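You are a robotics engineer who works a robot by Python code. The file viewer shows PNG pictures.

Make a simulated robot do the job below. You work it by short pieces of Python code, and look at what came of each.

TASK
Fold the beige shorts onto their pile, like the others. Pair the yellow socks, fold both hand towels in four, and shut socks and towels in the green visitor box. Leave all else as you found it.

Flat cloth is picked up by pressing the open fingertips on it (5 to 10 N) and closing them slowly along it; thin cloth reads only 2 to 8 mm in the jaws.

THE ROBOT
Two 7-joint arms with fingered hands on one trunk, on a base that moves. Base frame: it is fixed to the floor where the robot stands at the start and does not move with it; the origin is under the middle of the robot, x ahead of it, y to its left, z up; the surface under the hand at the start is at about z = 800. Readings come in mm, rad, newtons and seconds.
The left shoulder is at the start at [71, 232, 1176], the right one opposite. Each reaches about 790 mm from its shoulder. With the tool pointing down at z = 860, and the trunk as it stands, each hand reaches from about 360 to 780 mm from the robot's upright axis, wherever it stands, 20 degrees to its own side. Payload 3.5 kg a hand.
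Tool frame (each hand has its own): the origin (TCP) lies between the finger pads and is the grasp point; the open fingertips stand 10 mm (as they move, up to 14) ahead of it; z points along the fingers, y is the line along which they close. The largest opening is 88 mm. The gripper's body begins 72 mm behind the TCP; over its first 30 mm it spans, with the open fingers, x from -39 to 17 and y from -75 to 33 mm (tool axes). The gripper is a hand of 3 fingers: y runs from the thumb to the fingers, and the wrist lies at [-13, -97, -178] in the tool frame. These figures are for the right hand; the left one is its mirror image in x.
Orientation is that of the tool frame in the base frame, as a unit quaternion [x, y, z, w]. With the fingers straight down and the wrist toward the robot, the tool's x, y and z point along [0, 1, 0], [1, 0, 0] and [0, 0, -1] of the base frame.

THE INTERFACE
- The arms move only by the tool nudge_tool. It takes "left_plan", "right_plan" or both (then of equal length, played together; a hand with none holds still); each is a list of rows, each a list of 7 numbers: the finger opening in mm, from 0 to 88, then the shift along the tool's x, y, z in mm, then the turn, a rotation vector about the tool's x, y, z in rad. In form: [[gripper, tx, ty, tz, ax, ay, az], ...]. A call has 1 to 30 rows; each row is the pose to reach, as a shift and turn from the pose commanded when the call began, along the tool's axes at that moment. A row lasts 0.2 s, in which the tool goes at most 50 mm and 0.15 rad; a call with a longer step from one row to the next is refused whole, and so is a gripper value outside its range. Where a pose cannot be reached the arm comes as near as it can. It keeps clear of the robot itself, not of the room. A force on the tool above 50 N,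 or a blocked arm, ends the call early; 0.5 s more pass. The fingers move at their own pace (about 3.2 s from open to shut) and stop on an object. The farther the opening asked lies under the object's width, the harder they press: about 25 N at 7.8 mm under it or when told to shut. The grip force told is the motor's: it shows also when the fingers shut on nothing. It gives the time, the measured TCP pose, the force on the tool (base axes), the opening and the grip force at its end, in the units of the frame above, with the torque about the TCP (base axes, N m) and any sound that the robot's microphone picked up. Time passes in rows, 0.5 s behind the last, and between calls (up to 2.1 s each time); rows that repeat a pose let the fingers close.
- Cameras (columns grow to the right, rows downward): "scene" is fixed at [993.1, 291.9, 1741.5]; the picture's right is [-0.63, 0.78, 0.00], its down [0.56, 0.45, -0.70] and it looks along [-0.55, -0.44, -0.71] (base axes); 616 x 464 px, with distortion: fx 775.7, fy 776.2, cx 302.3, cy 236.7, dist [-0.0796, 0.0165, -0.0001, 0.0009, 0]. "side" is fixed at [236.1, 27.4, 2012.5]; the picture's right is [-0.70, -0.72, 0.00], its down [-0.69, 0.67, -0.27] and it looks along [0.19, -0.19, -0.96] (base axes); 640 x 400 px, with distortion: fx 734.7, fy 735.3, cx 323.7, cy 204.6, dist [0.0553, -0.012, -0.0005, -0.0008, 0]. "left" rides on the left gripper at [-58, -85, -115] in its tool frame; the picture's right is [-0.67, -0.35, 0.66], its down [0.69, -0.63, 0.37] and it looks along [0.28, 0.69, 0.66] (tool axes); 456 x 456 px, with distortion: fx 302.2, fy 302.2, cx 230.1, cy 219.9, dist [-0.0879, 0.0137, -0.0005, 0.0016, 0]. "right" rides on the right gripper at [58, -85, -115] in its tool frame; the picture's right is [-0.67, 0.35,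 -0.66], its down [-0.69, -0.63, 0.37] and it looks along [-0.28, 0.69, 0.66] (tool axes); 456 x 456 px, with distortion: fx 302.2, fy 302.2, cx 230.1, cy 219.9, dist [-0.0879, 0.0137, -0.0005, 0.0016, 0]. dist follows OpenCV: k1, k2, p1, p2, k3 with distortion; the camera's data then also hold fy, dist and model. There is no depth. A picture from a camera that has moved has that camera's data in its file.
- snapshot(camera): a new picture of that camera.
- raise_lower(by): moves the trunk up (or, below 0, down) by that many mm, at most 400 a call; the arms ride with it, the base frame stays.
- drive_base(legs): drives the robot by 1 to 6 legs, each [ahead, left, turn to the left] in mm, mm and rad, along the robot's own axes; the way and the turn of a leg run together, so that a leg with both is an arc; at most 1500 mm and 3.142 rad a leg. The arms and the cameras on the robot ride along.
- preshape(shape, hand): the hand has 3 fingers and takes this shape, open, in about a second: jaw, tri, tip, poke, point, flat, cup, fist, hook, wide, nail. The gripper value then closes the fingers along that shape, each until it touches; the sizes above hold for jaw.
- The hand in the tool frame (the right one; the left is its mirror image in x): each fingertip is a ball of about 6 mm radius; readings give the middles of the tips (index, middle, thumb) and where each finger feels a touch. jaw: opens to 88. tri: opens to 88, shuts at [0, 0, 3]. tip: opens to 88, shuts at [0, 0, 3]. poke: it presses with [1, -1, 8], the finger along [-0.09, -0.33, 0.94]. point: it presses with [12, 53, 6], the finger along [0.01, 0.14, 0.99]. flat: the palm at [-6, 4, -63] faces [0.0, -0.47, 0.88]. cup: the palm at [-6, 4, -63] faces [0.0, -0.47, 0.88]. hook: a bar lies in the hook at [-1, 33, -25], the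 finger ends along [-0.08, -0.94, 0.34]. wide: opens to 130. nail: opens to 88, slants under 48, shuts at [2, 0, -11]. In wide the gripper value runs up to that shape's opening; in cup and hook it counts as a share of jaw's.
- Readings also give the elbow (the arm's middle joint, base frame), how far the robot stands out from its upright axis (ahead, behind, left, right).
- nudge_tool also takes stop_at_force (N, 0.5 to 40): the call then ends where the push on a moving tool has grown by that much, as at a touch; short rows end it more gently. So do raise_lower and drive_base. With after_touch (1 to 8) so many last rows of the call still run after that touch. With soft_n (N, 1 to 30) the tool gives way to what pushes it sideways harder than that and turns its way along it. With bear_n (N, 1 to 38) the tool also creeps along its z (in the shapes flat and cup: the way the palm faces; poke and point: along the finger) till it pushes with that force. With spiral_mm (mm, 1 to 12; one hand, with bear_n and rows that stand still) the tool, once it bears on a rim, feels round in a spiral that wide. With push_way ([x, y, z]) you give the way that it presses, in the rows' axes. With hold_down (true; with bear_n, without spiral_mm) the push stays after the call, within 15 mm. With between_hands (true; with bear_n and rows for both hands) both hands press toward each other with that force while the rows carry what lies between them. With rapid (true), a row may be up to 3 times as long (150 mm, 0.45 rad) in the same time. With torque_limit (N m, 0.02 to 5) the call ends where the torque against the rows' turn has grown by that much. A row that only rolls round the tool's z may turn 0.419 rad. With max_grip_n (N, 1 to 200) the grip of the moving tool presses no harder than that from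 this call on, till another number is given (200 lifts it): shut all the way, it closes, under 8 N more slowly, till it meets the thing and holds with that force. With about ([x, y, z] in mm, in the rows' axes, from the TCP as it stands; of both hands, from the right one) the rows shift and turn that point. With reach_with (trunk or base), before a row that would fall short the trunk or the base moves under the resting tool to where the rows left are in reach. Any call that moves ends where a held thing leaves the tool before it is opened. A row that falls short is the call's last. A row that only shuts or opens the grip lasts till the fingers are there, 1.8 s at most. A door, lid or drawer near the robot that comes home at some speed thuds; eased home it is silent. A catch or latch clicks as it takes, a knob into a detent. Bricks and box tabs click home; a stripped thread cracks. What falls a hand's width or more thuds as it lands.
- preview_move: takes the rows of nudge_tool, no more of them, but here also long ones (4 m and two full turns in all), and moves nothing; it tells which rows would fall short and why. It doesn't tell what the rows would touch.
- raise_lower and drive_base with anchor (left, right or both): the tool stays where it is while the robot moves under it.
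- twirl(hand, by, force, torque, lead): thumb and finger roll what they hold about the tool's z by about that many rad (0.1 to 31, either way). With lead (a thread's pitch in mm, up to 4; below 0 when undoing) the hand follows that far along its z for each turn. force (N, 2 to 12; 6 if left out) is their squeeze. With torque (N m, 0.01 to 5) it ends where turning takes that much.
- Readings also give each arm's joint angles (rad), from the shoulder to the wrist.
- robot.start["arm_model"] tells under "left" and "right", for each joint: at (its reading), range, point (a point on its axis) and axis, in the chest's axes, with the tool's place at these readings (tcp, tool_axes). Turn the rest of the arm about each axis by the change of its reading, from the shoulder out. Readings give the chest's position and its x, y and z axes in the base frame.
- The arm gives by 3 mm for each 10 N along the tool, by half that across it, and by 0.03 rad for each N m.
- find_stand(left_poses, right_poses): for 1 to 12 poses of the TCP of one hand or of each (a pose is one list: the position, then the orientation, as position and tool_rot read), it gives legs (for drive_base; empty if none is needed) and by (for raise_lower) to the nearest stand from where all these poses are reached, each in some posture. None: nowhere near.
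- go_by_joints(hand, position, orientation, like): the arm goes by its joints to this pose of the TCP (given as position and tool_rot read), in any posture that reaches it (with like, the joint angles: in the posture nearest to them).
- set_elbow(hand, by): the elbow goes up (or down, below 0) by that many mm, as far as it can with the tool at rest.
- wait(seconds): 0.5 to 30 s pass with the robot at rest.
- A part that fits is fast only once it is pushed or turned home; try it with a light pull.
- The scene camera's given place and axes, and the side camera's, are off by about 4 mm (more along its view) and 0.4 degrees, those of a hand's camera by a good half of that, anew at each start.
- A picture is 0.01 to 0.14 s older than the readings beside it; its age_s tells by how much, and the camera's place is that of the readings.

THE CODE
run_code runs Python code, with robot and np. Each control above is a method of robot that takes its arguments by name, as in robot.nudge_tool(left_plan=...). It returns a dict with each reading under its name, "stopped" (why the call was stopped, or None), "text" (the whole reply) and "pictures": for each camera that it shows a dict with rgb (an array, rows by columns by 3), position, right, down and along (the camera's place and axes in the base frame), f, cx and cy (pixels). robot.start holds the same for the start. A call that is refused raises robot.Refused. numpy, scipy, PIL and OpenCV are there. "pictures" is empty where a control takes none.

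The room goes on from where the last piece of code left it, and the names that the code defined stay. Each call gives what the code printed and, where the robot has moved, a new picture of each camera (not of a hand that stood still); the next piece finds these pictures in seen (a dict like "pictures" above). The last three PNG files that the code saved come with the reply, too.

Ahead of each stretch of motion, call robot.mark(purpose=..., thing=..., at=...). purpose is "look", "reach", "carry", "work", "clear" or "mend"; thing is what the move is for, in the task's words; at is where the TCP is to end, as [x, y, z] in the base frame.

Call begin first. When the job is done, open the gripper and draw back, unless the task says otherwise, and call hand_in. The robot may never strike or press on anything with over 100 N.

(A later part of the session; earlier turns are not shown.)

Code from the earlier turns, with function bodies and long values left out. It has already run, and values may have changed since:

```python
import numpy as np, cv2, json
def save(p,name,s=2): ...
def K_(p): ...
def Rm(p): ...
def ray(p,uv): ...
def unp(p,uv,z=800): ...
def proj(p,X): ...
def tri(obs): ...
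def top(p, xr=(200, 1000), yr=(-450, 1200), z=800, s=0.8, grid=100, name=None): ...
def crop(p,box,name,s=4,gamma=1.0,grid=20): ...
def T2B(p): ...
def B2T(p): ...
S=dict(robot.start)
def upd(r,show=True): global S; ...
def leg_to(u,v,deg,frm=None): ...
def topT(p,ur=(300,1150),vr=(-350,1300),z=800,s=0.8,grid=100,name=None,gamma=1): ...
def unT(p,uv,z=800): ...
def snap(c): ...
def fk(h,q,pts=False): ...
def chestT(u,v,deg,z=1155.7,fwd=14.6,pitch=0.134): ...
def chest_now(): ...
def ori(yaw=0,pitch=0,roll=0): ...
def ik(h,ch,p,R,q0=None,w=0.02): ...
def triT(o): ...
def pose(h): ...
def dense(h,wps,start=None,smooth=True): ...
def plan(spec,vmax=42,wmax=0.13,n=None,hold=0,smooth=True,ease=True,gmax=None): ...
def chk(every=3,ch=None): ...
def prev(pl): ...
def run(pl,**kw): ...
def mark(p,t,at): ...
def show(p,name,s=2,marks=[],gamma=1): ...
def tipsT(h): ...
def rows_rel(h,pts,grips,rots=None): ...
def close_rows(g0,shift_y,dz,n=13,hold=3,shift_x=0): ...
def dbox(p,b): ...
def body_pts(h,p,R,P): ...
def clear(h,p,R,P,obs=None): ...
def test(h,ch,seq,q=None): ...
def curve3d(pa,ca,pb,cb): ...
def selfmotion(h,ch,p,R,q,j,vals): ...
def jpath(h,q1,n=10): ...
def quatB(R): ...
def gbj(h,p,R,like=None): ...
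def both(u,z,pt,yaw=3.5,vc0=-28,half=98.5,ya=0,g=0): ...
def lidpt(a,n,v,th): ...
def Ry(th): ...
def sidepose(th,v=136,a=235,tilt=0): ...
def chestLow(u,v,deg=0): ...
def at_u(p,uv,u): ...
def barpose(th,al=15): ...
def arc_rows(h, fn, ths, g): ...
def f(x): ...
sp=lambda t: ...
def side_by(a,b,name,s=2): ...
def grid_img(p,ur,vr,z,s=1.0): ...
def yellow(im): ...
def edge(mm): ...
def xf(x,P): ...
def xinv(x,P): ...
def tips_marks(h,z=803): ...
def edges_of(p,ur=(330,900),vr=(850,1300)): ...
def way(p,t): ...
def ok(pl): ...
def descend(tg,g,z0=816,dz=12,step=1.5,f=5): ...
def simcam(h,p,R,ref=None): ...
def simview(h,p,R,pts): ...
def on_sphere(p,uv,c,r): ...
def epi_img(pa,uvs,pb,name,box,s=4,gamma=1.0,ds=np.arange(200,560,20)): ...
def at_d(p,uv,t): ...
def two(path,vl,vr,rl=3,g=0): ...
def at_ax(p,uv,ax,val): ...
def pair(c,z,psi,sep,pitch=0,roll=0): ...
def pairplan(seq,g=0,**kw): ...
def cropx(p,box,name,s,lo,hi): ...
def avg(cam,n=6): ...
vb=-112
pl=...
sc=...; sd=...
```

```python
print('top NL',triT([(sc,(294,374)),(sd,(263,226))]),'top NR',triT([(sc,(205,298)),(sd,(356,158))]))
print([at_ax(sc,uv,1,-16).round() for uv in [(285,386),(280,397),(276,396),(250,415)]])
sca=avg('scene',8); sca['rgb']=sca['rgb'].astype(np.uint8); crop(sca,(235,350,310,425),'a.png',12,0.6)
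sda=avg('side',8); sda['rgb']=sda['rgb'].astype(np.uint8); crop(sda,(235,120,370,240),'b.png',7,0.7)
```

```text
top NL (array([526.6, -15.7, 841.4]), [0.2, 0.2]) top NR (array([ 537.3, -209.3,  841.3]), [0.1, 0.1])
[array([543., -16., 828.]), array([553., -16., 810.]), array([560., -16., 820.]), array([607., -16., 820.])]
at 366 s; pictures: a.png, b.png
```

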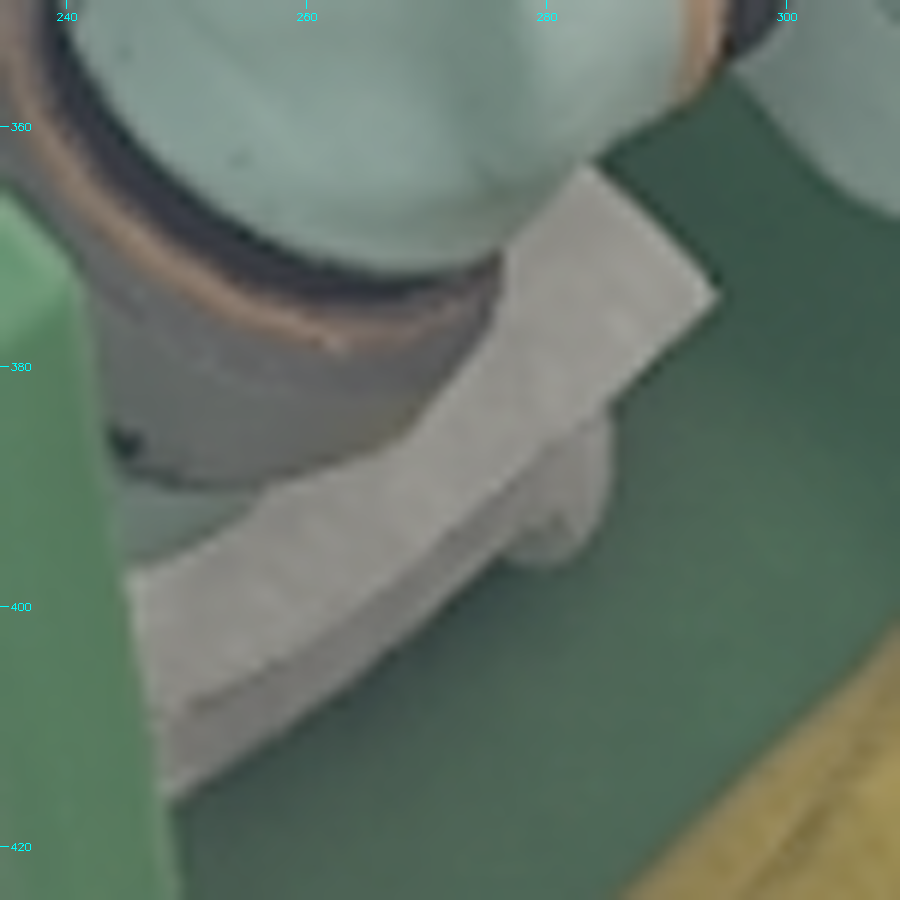

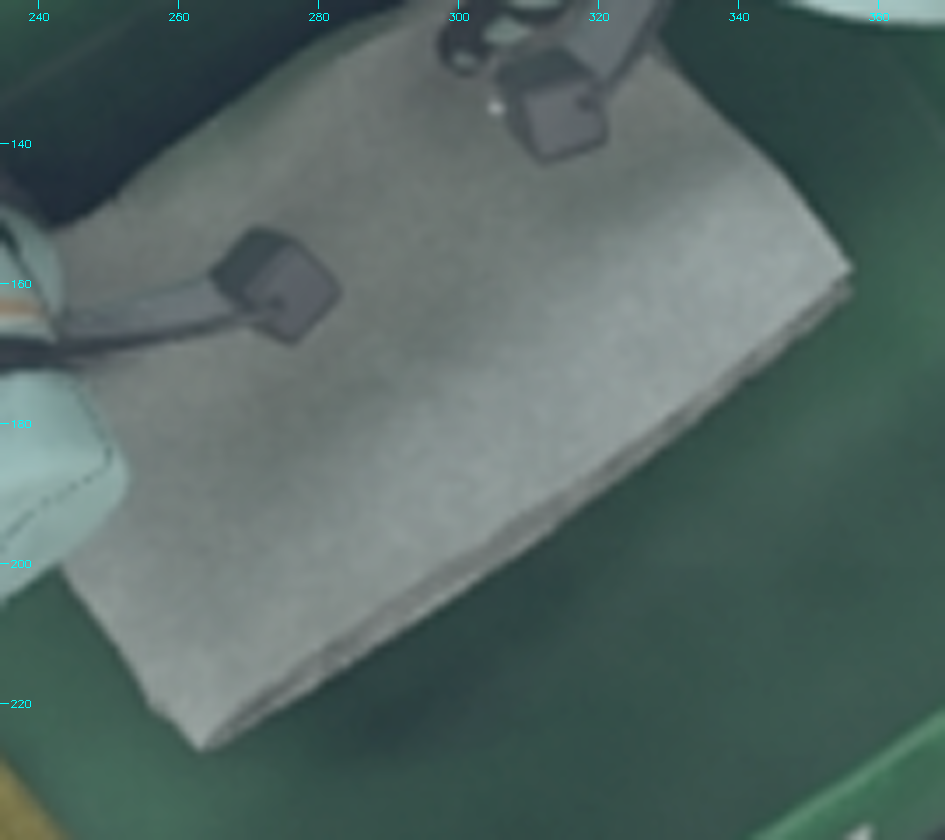

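```python
seqA=[((630,vb),900,0,128,-10,15),((560,vb),1020,0,128,-18,15),((440,vb),1062,0,128,-26,15),((376,vb),1045,0,128,-30,15),((370,vb),985,0,128,-30,15)]
pl=pairplan(seqA,vmax=30,wmax=0.1)
if ok(pl): chk(3)
ch=chest_now()
for c,z,p in [((370,vb),985,-30),((430,vb),965,-30),((475,vb),912,-30),((515,vb),858,-28),((565,vb),838,-22),((640,vb),832,-10)]:
    a,b=pair(c,z,0,128,p,15); test('left',ch,[a]); test('right',ch,[b])
```

```text
rows 18 every row is in reach
left 0 [647. -48. 839.] err 0.0 [ 1.47  0.76 -1.04  1.62  1.41 -1.49  1.7 ] el [424. 255. 994.] wr [ 571.   10. 1018.]
left 3 [624. -48. 915.] err 0.0 [ 1.62  0.83 -1.02  1.67  1.69 -1.66  1.79] el [ 429.  260. 1045.] wr [ 561.   10. 1099.]
left 6 [583. -48. 997.] err 0.0 [ 1.82  0.9  -1.02  1.71  2.03 -1.83  1.92] el [ 424.  262. 1105.] wr [ 535.   10. 1185.]
left 9 [ 517.  -48. 1043.] err 0.0 [ 1.97  0.98 -1.05  1.83  2.31 -1.91  2.08] el [ 408.  272. 1150.] wr [ 488.   10. 1236.]
left 12 [ 429.  -48. 1061.] err 0.0 [ 2.09  1.07 -1.06  2.04  2.53 -1.9   2.28] el [ 387.  286. 1182.] wr [ 418.   10. 1255.]
left 15 [ 372.  -48. 1021.] err 0.0 [ 2.05  1.09 -1.06  2.27  2.5  -1.78  2.41] el [ 386.  294. 1173.] wr [ 372.   10. 1215.]
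left 17 [370. -48. 985.] err 0.0 [ 1.96  1.07 -1.08  2.33  2.37 -1.73  2.43] el [ 394.  295. 1152.] wr [ 370.   10. 1179.]
right 0 [ 647. -176.  839.] err 0.0 [ 1.95  0.95 -1.78  1.67 -2.08  0.88 -1.93] el [ 412. -449. 1124.] wr [ 571. -234. 1017.]
right 3 [ 624. -176.  915.] err 0.0 [ 2.09  1.03 -1.74  1.72 -1.87  1.05 -2.12] el [ 394. -458. 1166.] wr [ 561. -234. 1099.]
right 6 [ 583. -176.  997.] err 0.0 [ 2.26  1.1  -1.68  1.76 -1.69  1.28 -2.27] el [ 368. -467. 1206.] wr [ 536. -234. 1185.]
right 9 [ 517. -176. 1043.] err 0.0 [ 2.38  1.19 -1.64  1.88 -1.59  1.45 -2.28] el [ 340. -481. 1230.] wr [ 488. -234. 1236.]
right 12 [ 429. -176. 1061.] err 0.0 [ 2.47  1.29 -1.58  2.1  -1.48  1.55 -2.17] el [ 311. -501. 1242.] wr [ 418. -234. 1256.]
right 15 [ 372. -176. 1021.] err 0.0 [ 2.43  1.34 -1.56  2.33 -1.46  1.45 -1.97] el [ 306. -513. 1233.] wr [ 372. -234. 1215.]
right 17 [ 370. -176.  985.] err 0.0 [ 2.37  1.32 -1.59  2.4  -1.54  1.36 -1.87] el [ 316. -513. 1222.] wr [ 370. -234. 1179.]
left [370. -48. 985.] err 0.0 0.0 [ 2.03  1.1  -1.16  2.33  2.36 -1.66  2.38] el [ 387.  297. 1166.] wr [ 370.   10. 1179.] {'box': (46, 'hand1')}
right [ 370. -176.  985.] err 0.0 0.0 [ 2.32  1.32 -1.54  2.4  -1.56  1.39 -1.87] el [ 320. -515. 1216.] wr [ 370. -234. 1179.] {'box': (46, 'hand1')}
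left [430. -48. 965.] err 0.0 0.0 [ 1.9   1.06 -1.16  2.16  2.27 -1.7   2.23] el [ 400.  295. 1135.] wr [ 430.   10. 1159.] {'box': (21, 'hand0')}
right [ 430. -176.  965.] err 0.0 0.0 [ 2.24  1.26 -1.61  2.22 -1.61  1.35 -2.  ] el [ 341. -504. 1202.] wr [ 430. -234. 1159.] {'box': (21, 'hand0')}
left [475. -48. 912.] err 0.0 0.0 [ 1.73  0.99 -1.16  2.04  2.1  -1.68  2.11] el [ 413.  290. 1087.] wr [ 475.   10. 1106.] {'box': (-14, 'hand1')}
right [ 475. -176.  912.] err 0.0 0.0 [ 2.12  1.17 -1.69  2.09 -1.69  1.24 -2.04] el [ 367. -491. 1177.] wr [ 475. -234. 1106.] {'box': (-14, 'hand1')}
left [515. -48. 858.] err 0.0 0.0 [ 1.58  0.91 -1.15  1.92  1.91 -1.65  2.  ] el [ 418.  283. 1039.] wr [ 508.   10. 1052.] {'box': (-28, 'hand3')}
right [ 515. -176.  858.] err 0.0 0.0 [ 2.02  1.08 -1.74  1.97 -1.78  1.12 -2.03] el [ 389. -477. 1148.] wr [ 509. -234. 1052.] {'box': (-28, 'hand3')}
left [565. -48. 838.] err 0.0 0.0 [ 1.51  0.84 -1.1   1.78  1.74 -1.62  1.88] el [ 421.  272. 1014.] wr [ 538.   10. 1030.] {'box': (-28, 'hand3'), 'table': (56, 'hand2')}
right [ 565. -176.  838.] err 0.0 0.0 [ 1.97  1.02 -1.76  1.83 -1.86  1.03 -2.04] el [ 401. -465. 1134.] wr [ 538. -234. 1031.] {'box': (-28, 'hand3'), 'table': (56, 'hand2')}
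left [640. -48. 832.] err 0.0 0.0 [ 1.46  0.76 -1.04  1.61  1.46 -1.5   1.7 ] el [424. 255. 993.] wr [ 574.   10. 1015.] {'box': (-28, 'hand3'), 'table': (58, 'hand2'), 'lid': (24, 'hand3')}
right [ 640. -176.  832.] err 0.0 0.0 [ 1.94  0.94 -1.78  1.66 -2.01  0.9  -1.99] el [ 413. -448. 1121.] wr [ 574. -234. 1015.] {'box': (-28, 'hand3'), 'table': (58, 'hand2'), 'lid': (24, 'hand3')}
at 366 s; pictures: scene, side
```

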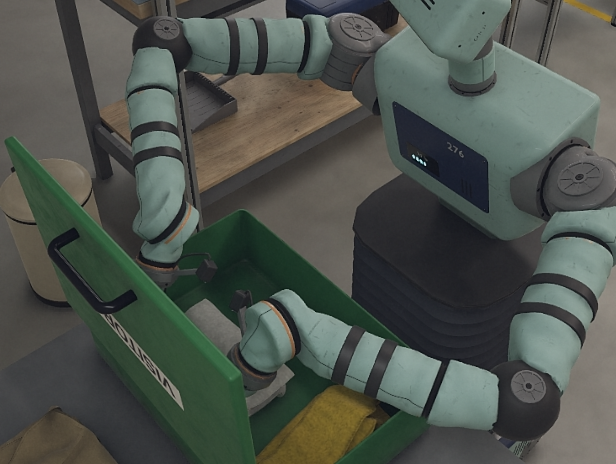

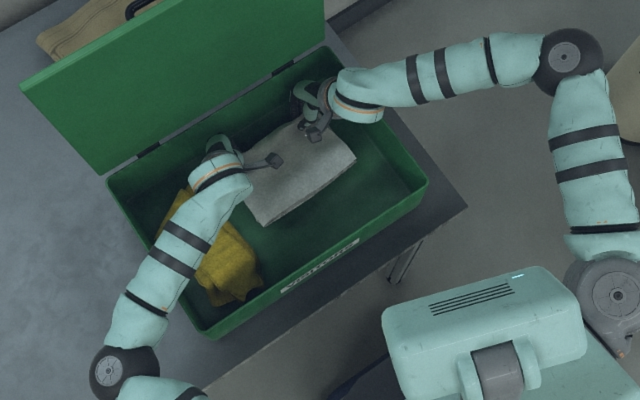

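```python
seqA=[((630,vb),900,0,128,-10,15),((560,vb),1020,0,128,-18,15),((440,vb),1062,0,128,-27,15),((366,vb),1050,0,128,-32,15),((359,vb),990,0,128,-32,15)]
pl=pairplan(seqA,vmax=30,wmax=0.1)
if ok(pl):
    mark('mend','white hand towel (draw it in over the rim)',(359,vb,990))
    r=run(pl)
    sc=snap('scene'); sd=snap('side'); crop(sc,(230,130,440,360),'a.png',4,0.7); crop(sd,(260,160,480,380),'b.png',4,0.7)
```

```text
rows 18 every row is in reach
t 371.2 stopped None
  left T [359.1 -48.1 986.5] F [-0.1 -1.4 -1.2] w 0.8 g 25.3 elb [ 392.  295. 1155.]
  right T [ 358.9 -175.7  988.3] F [-0.9  2.2  0.4] w 0.0 g 24.9 elb [ 310. -514. 1229.]
  base T [ 36.1 -84.1] -0.3 trunk [-134.0, 320.0] chest [  87.  -89. 1049.] pitch -0.2699
   ["left joints allow a turn about the tool's z of: [2.269, -0.698]", "right joints allow a turn about the tool's z of: [5.236, -0.873]"]
at 372 s; pictures: scene, right, left, side, a.png, b.png
```

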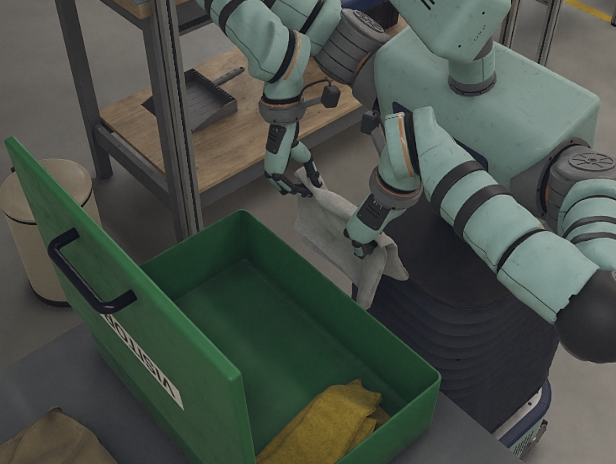

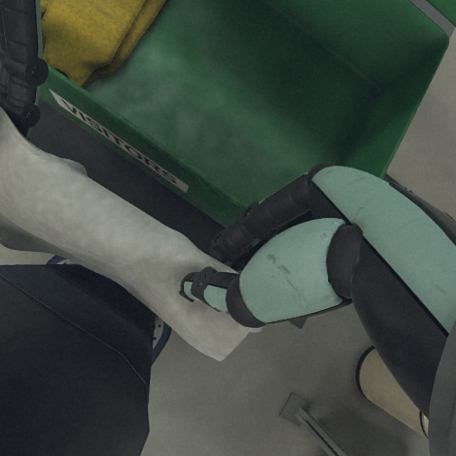

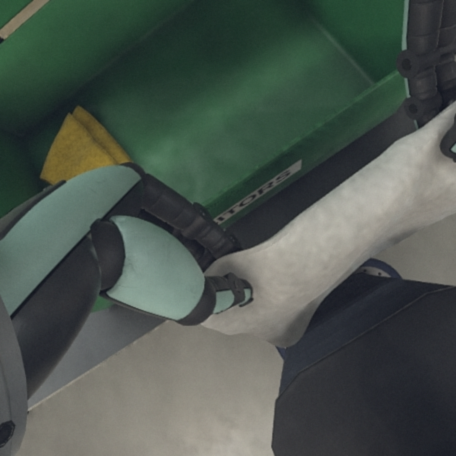

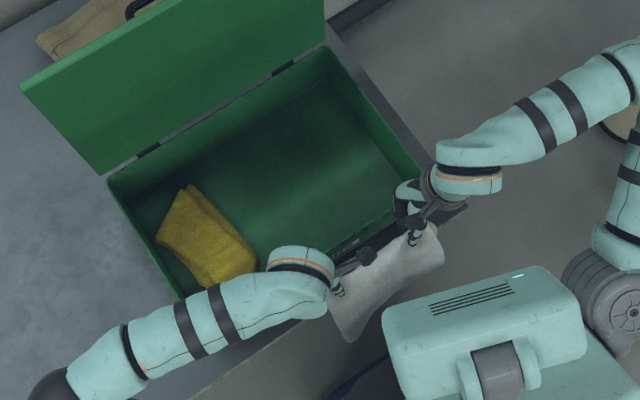

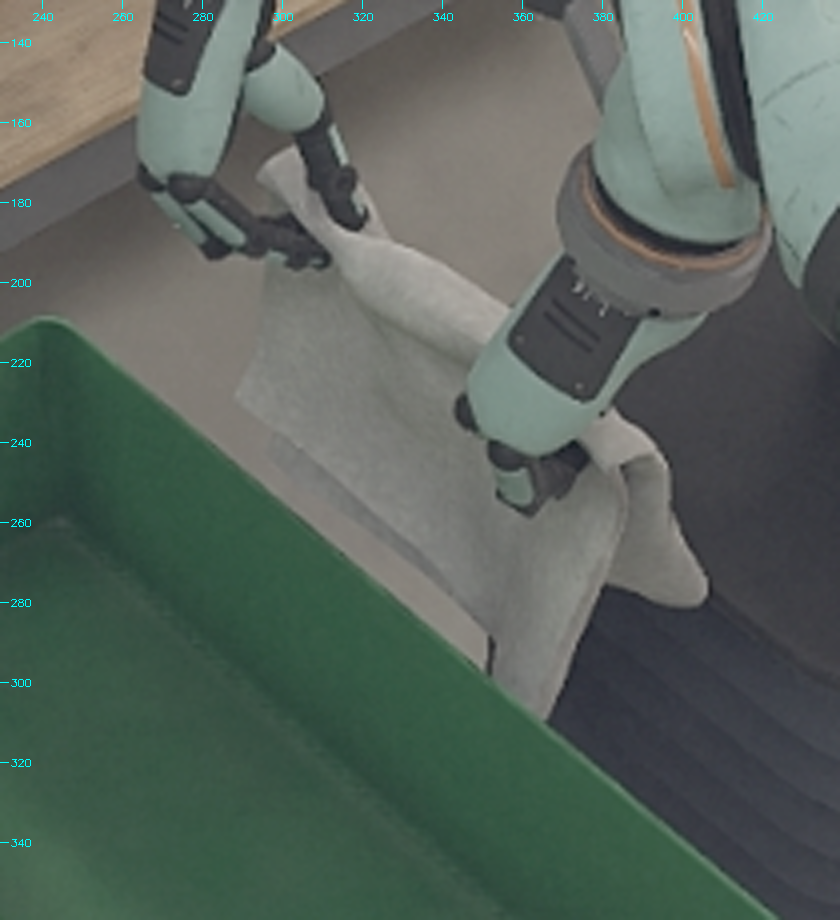

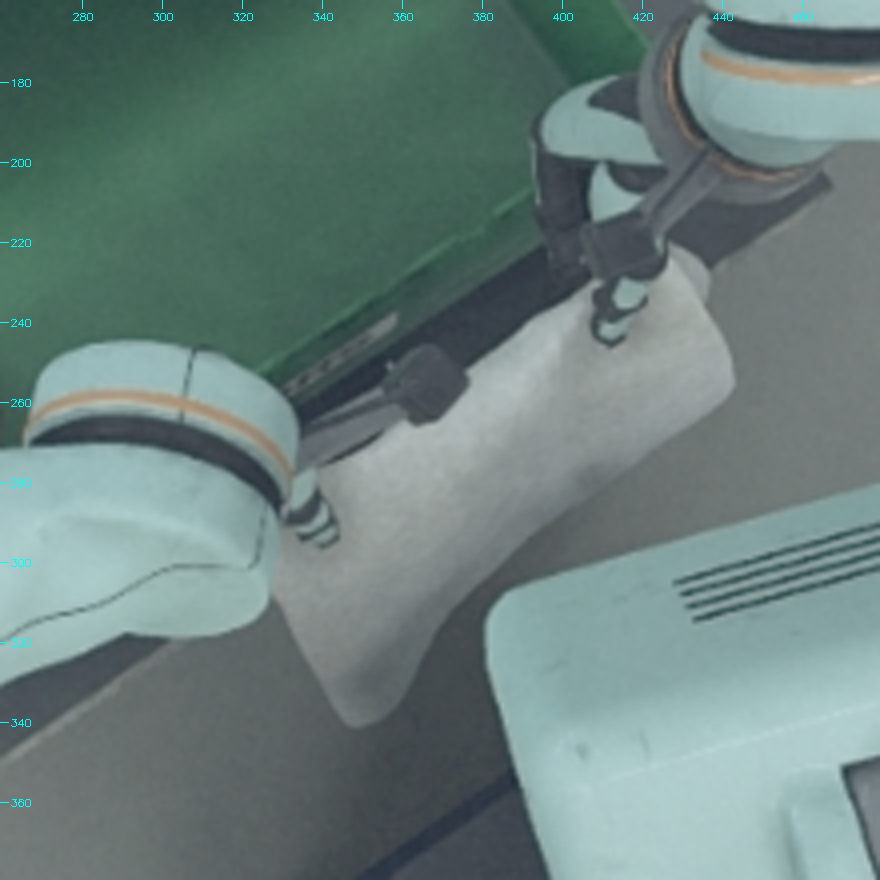

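```python
pl=pairplan([((385,vb),972,0,128,-32,15),((436,vb),958,0,128,-32,15),((474,vb),912,0,128,-32,15),((508,vb),860,0,128,-30,15),((560,vb),838,0,128,-24,15),((638,vb),829,0,128,-12,15)],vmax=20,wmax=0.1)
if ok(pl):
    mark('mend','white hand towel (draw it in over the rim)',(638,vb,829))
    r=run(pl)
    sc=snap('scene'); sd=snap('side'); crop(sc,(170,260,350,440),'a.png',5,0.7); crop(sd,(200,60,440,300),'b.png',4,0.7)
```

```text
rows 20 every row is in reach
t 377.1 stopped None
  left T [638.  -47.7 828.9] F [-0.8 -0.3  1.5] w 0.5 g 25.2 elb [424. 254. 997.]
  right T [ 638.  -175.1  829.7] F [-3.9  1.3  6.5] w 0.0 g 25.5 elb [ 413. -444. 1127.]
  base T [ 36.1 -84.1] -0.3 trunk [-134.0, 320.0] chest [  87.  -89. 1049.] pitch -0.2702
   ["left joints allow a turn about the tool's z of: [2.094, -1.571]", "right joints allow a turn about the tool's z of: [1.92, -0.524]"]
at 377 s; pictures: scene, right, left, side, a.png, b.png
```

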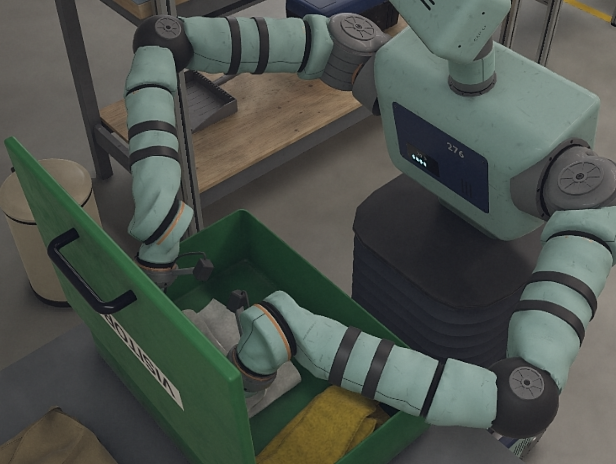

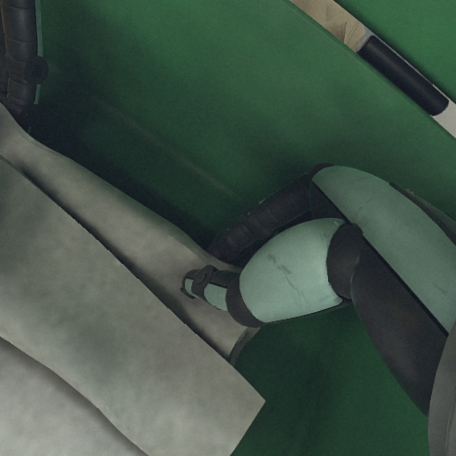

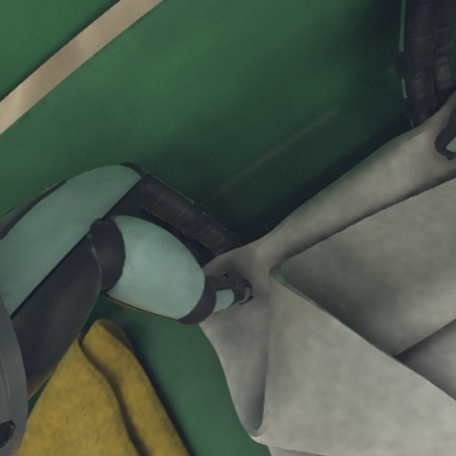

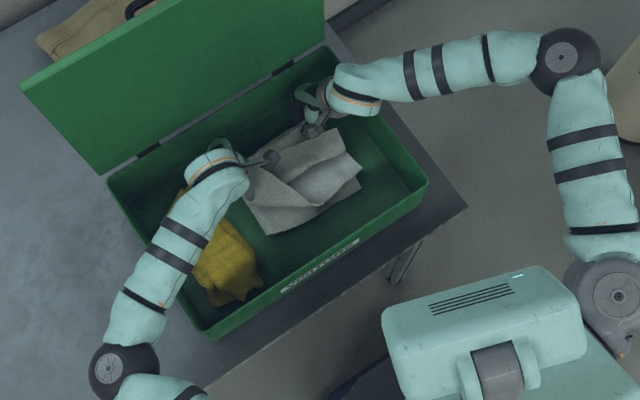

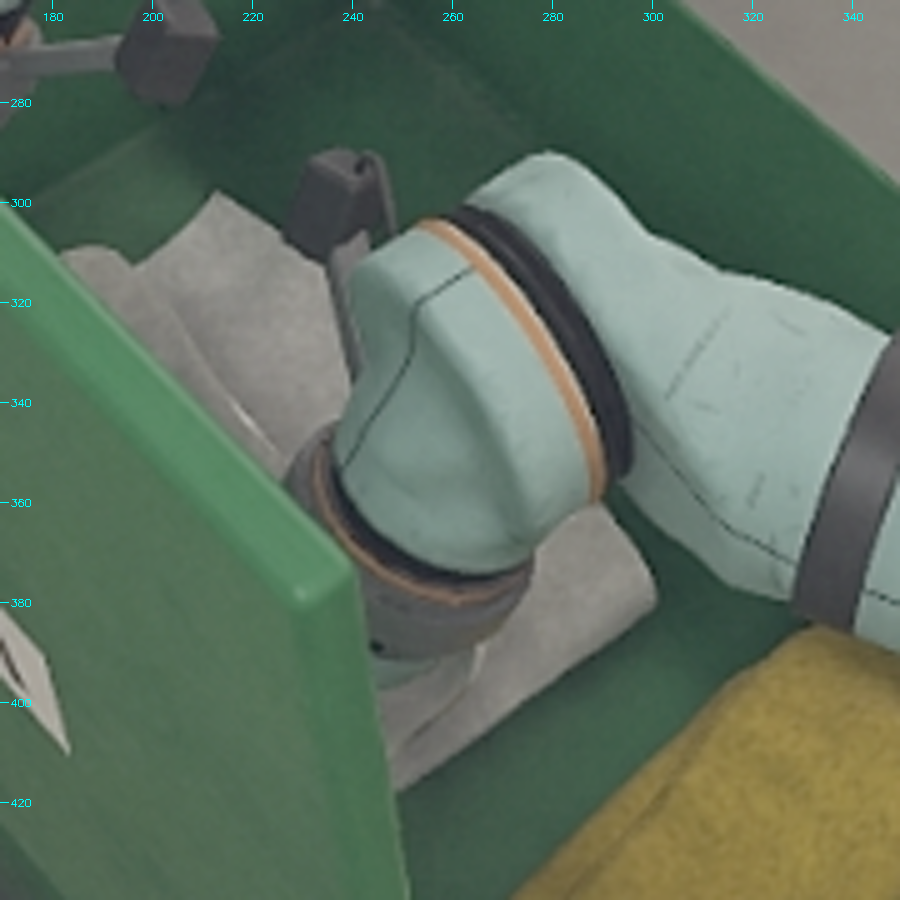

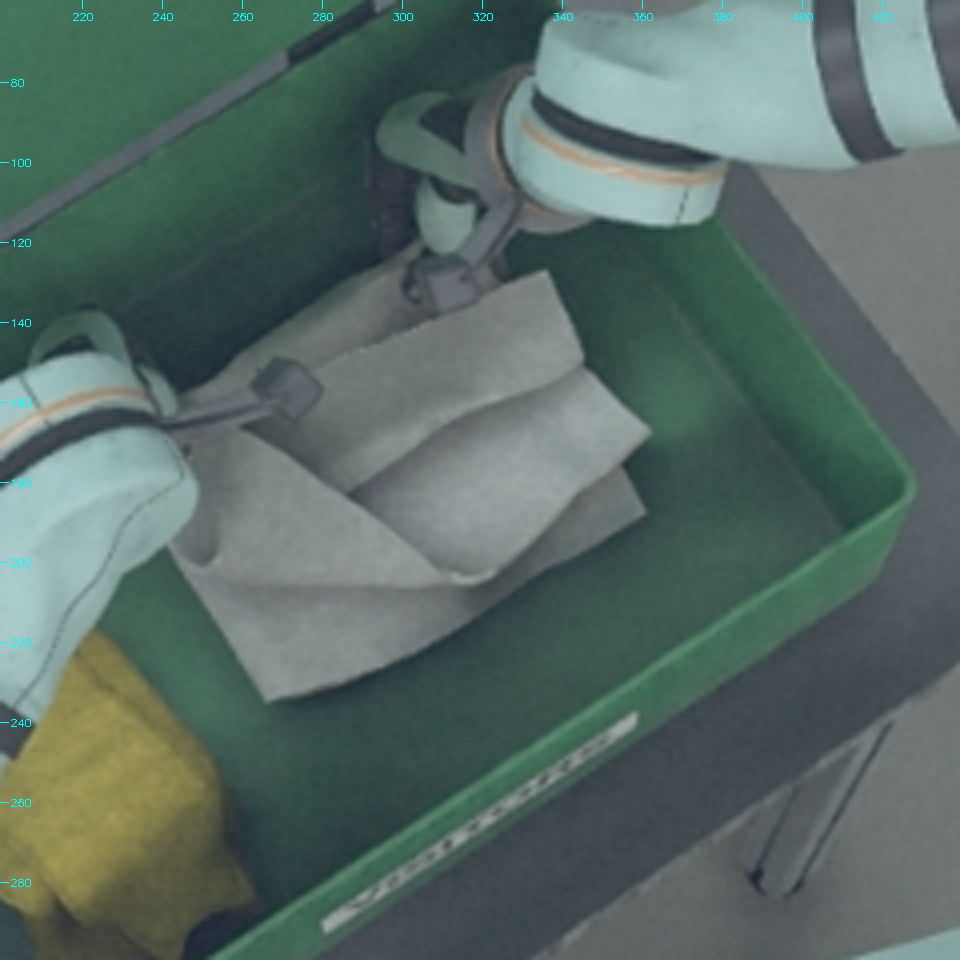

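```python
pl=pairplan([((620,vb),868,0,128,-6,15),((592,vb),903,0,128,2,15),((566,vb),922,0,128,8,15)],vmax=16,wmax=0.09)
if ok(pl):
    mark('mend','white hand towel (top flap folded back)',(566,vb,922))
    r=run(pl)
    sc=snap('scene'); sd=snap('side'); crop(sc,(170,240,350,420),'a.png',5,0.7); crop(sd,(200,60,440,300),'b.png',4,0.7)
```

```text
rows 10 every row is in reach
t 379.6 stopped None
  left T [565.9 -47.7 920.8] F [ 0.1 -2.  -0.9] w 0.4 g 25.1 elb [ 411.  294. 1040.]
  right T [ 565.4 -175.4  920.8] F [-0.   2.   0.6] w 0.0 g 25.1 elb [ 364. -488. 1186.]
  base T [ 36.1 -84.1] -0.3 trunk [-134.0, 320.0] chest [  88.  -89. 1049.] pitch -0.2713
   ["left joints allow a turn about the tool's z of: [2.967, -0.524]", "right joints allow a turn about the tool's z of: [5.236, -0.873]"]
at 380 s; pictures: scene, right, left, side, a.png, b.png
```

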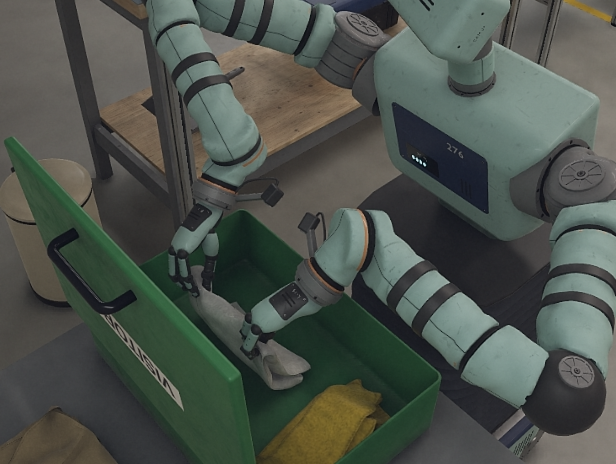

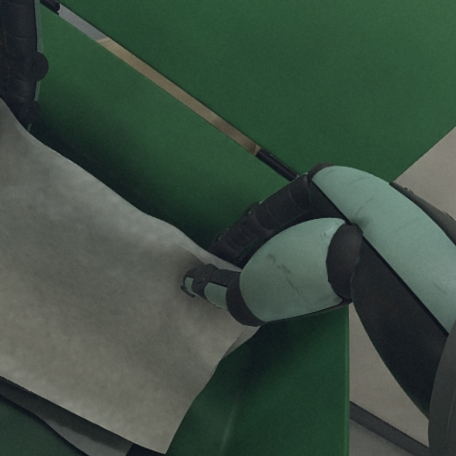

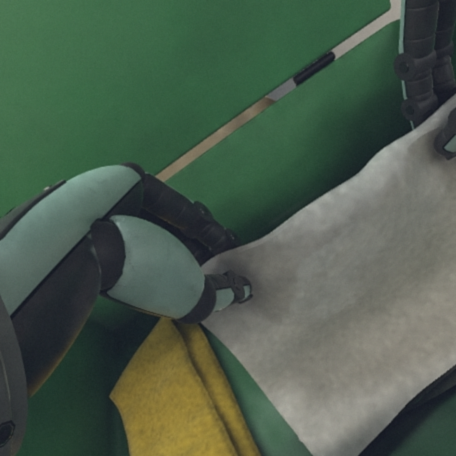

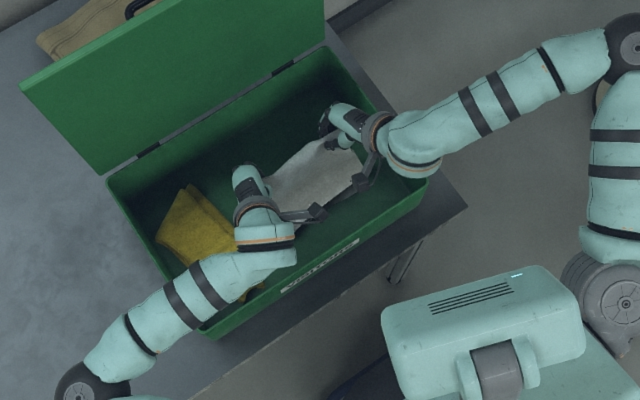

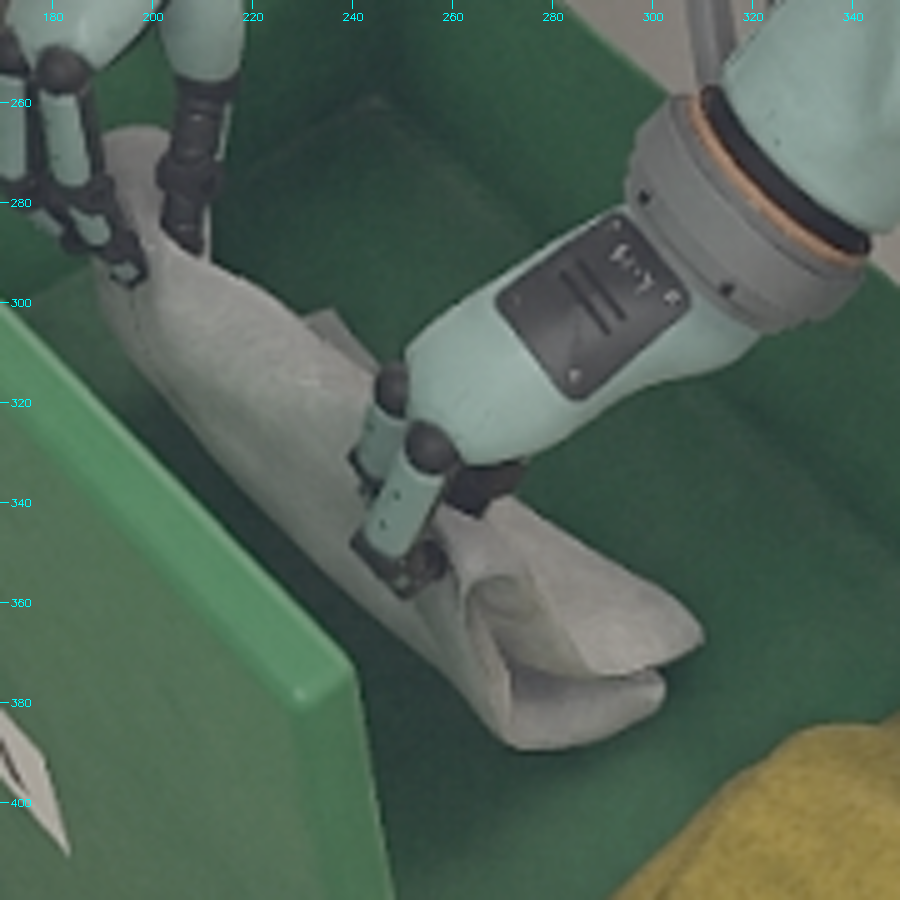

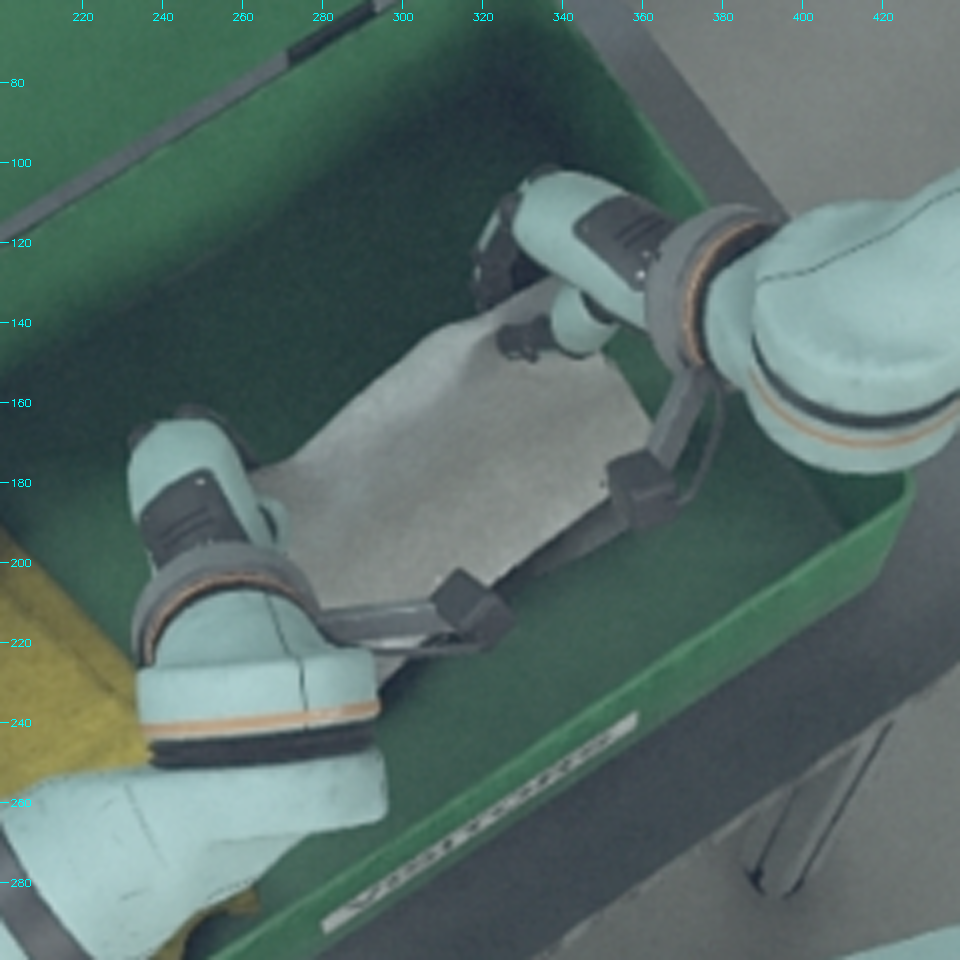

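```python
pl=pairplan([((592,vb),905,0,128,-6,15),((622,vb),868,0,128,-14,15),((640,vb),830,0,128,-12,15)],vmax=14,wmax=0.09)
if ok(pl):
    mark('carry','white hand towel into the green visitor box',(640,vb,830))
    r=run(pl)
    sc=snap('scene'); sd=snap('side'); crop(sc,(170,260,350,440),'a.png',5,0.7); crop(sd,(200,60,440,300),'b.png',4,0.7)
```

```text
rows 12 every row is in reach
t 382.5 stopped None
  left T [640.1 -48.3 831. ] F [ 0.7 -0.1  1.8] w 0.6 g 25.0 elb [425. 254. 998.]
  right T [ 640.9 -176.2  831.5] F [-2.9  1.6  5.7] w 0.0 g 25.3 elb [ 412. -443. 1129.]
  base T [ 36.1 -84.1] -0.3 trunk [-134.0, 320.0] chest [  88.  -89. 1049.] pitch -0.2709
   ["left joints allow a turn about the tool's z of: [1.92, -1.571]", "right joints allow a turn about the tool's z of: [1.92, -0.524]"]
at 383 s; pictures: scene, right, left, side, a.png, b.png
```

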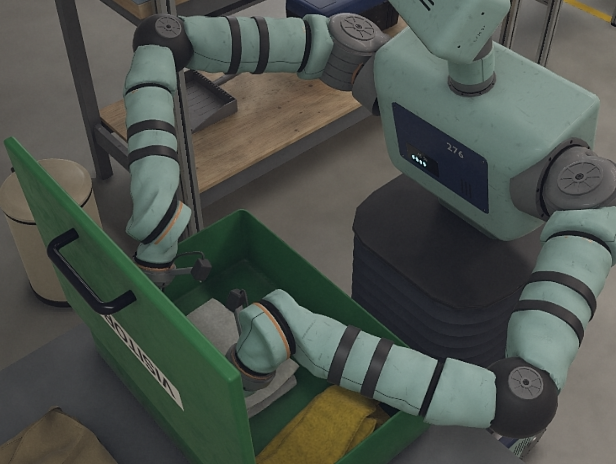

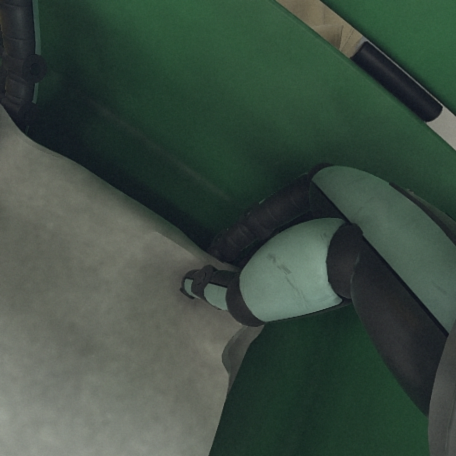

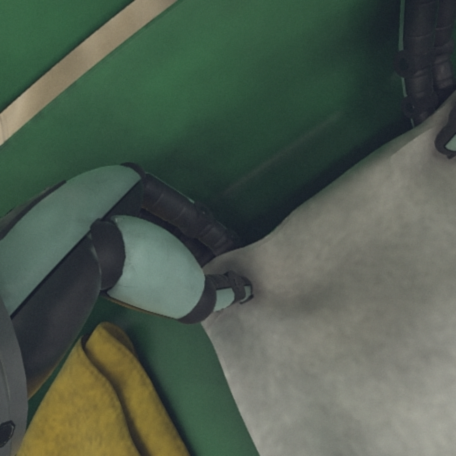

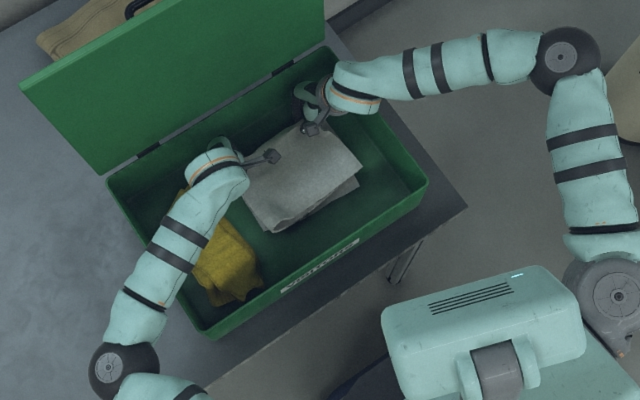

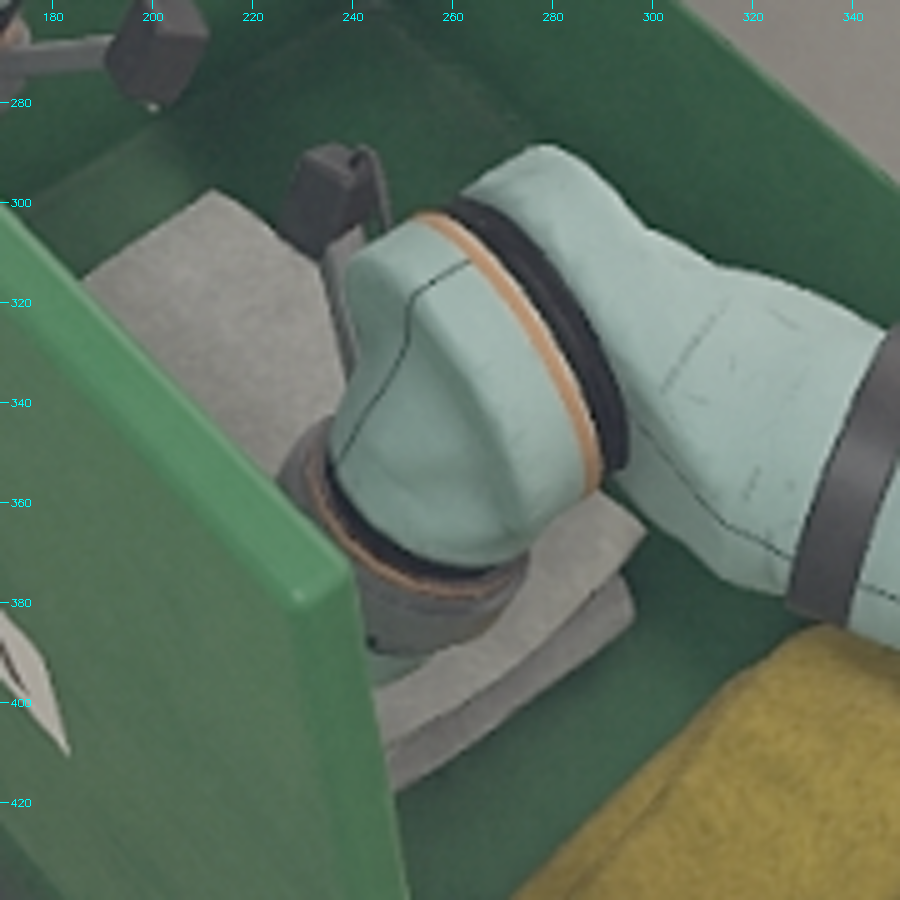

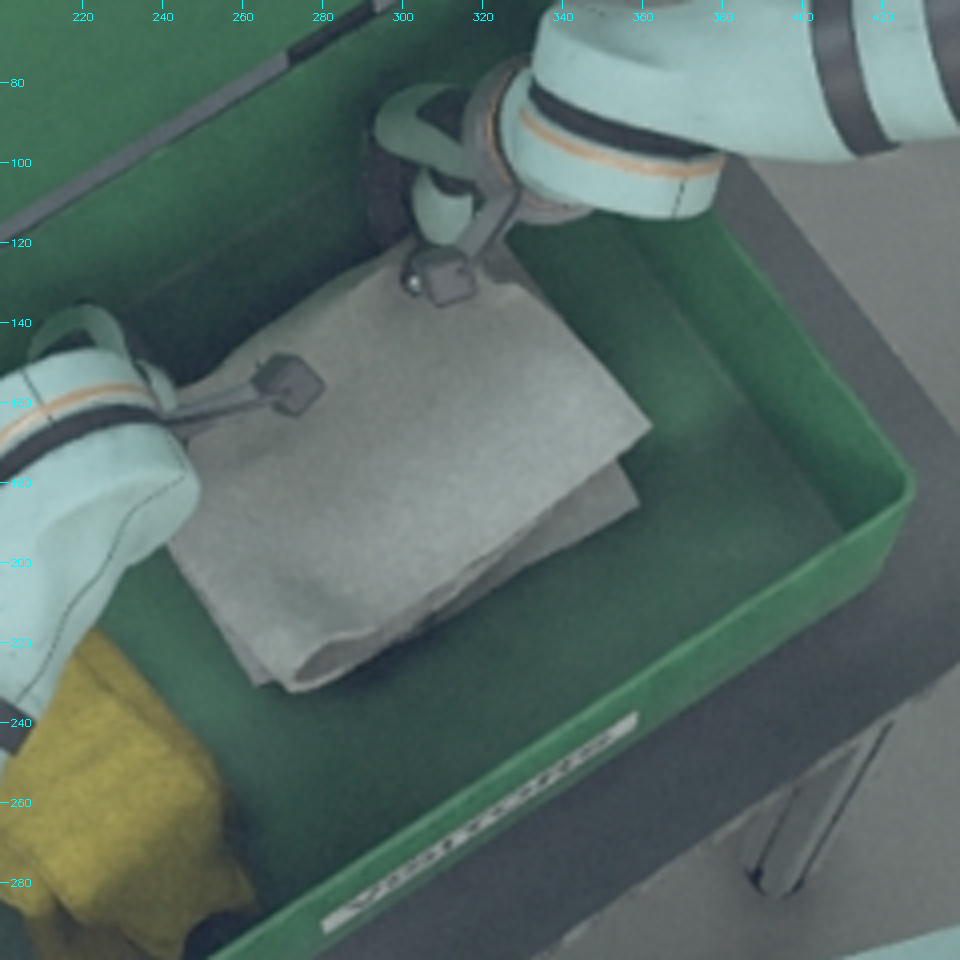

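```python
def pairplan_g(seq,**kw):
    wl=[];wr=[]
    for c,z,psi,sep,pitch,roll,g in seq:
        a,b=pair(c,z,psi,sep,pitch,roll); wl.append((a[0],a[1],g)); wr.append((b[0],b[1],g))
    return plan({'left':wl,'right':wr},**kw)
pl=pairplan_g([((637,vb),833,0,128,-10,15,34),((634,vb),868,0,132,-6,15,40),((610,-105),960,0,150,0,14,52),((560,-85),1050,0,300,0,0,60)],vmax=38,gmax=7)
if ok(pl):
    mark('clear','white hand towel',(560,-85,1050))
    r=run(pl)
    sc=snap('scene'); sd=snap('side'); crop(sc,(170,260,350,440),'a.png',5,0.7); crop(sd,(200,60,440,300),'b.png',4,0.7)
```

```text
rows 15 every row is in reach
t 386.0 stopped None
  left T [ 561.3   66.4 1049.3] F [-0.   0.7 -0.6] w 57.7 g 0.1 elb [ 364.  338. 1145.]
  right T [ 558.7 -234.  1048.1] F [-0.5  1.7  0.4] w 58.0 g 0.0 elb [ 306. -491. 1255.]
  base T [ 36.1 -84.1] -0.3 trunk [-134.0, 320.0] chest [  88.  -89. 1048.] pitch -0.272
   ["left joints allow a turn about the tool's z of: [1.745, -1.396]", "right joints allow a turn about the tool's z of: [5.585, -0.524]"]
at 386 s; pictures: scene, right, left, side, a.png, b.png
```

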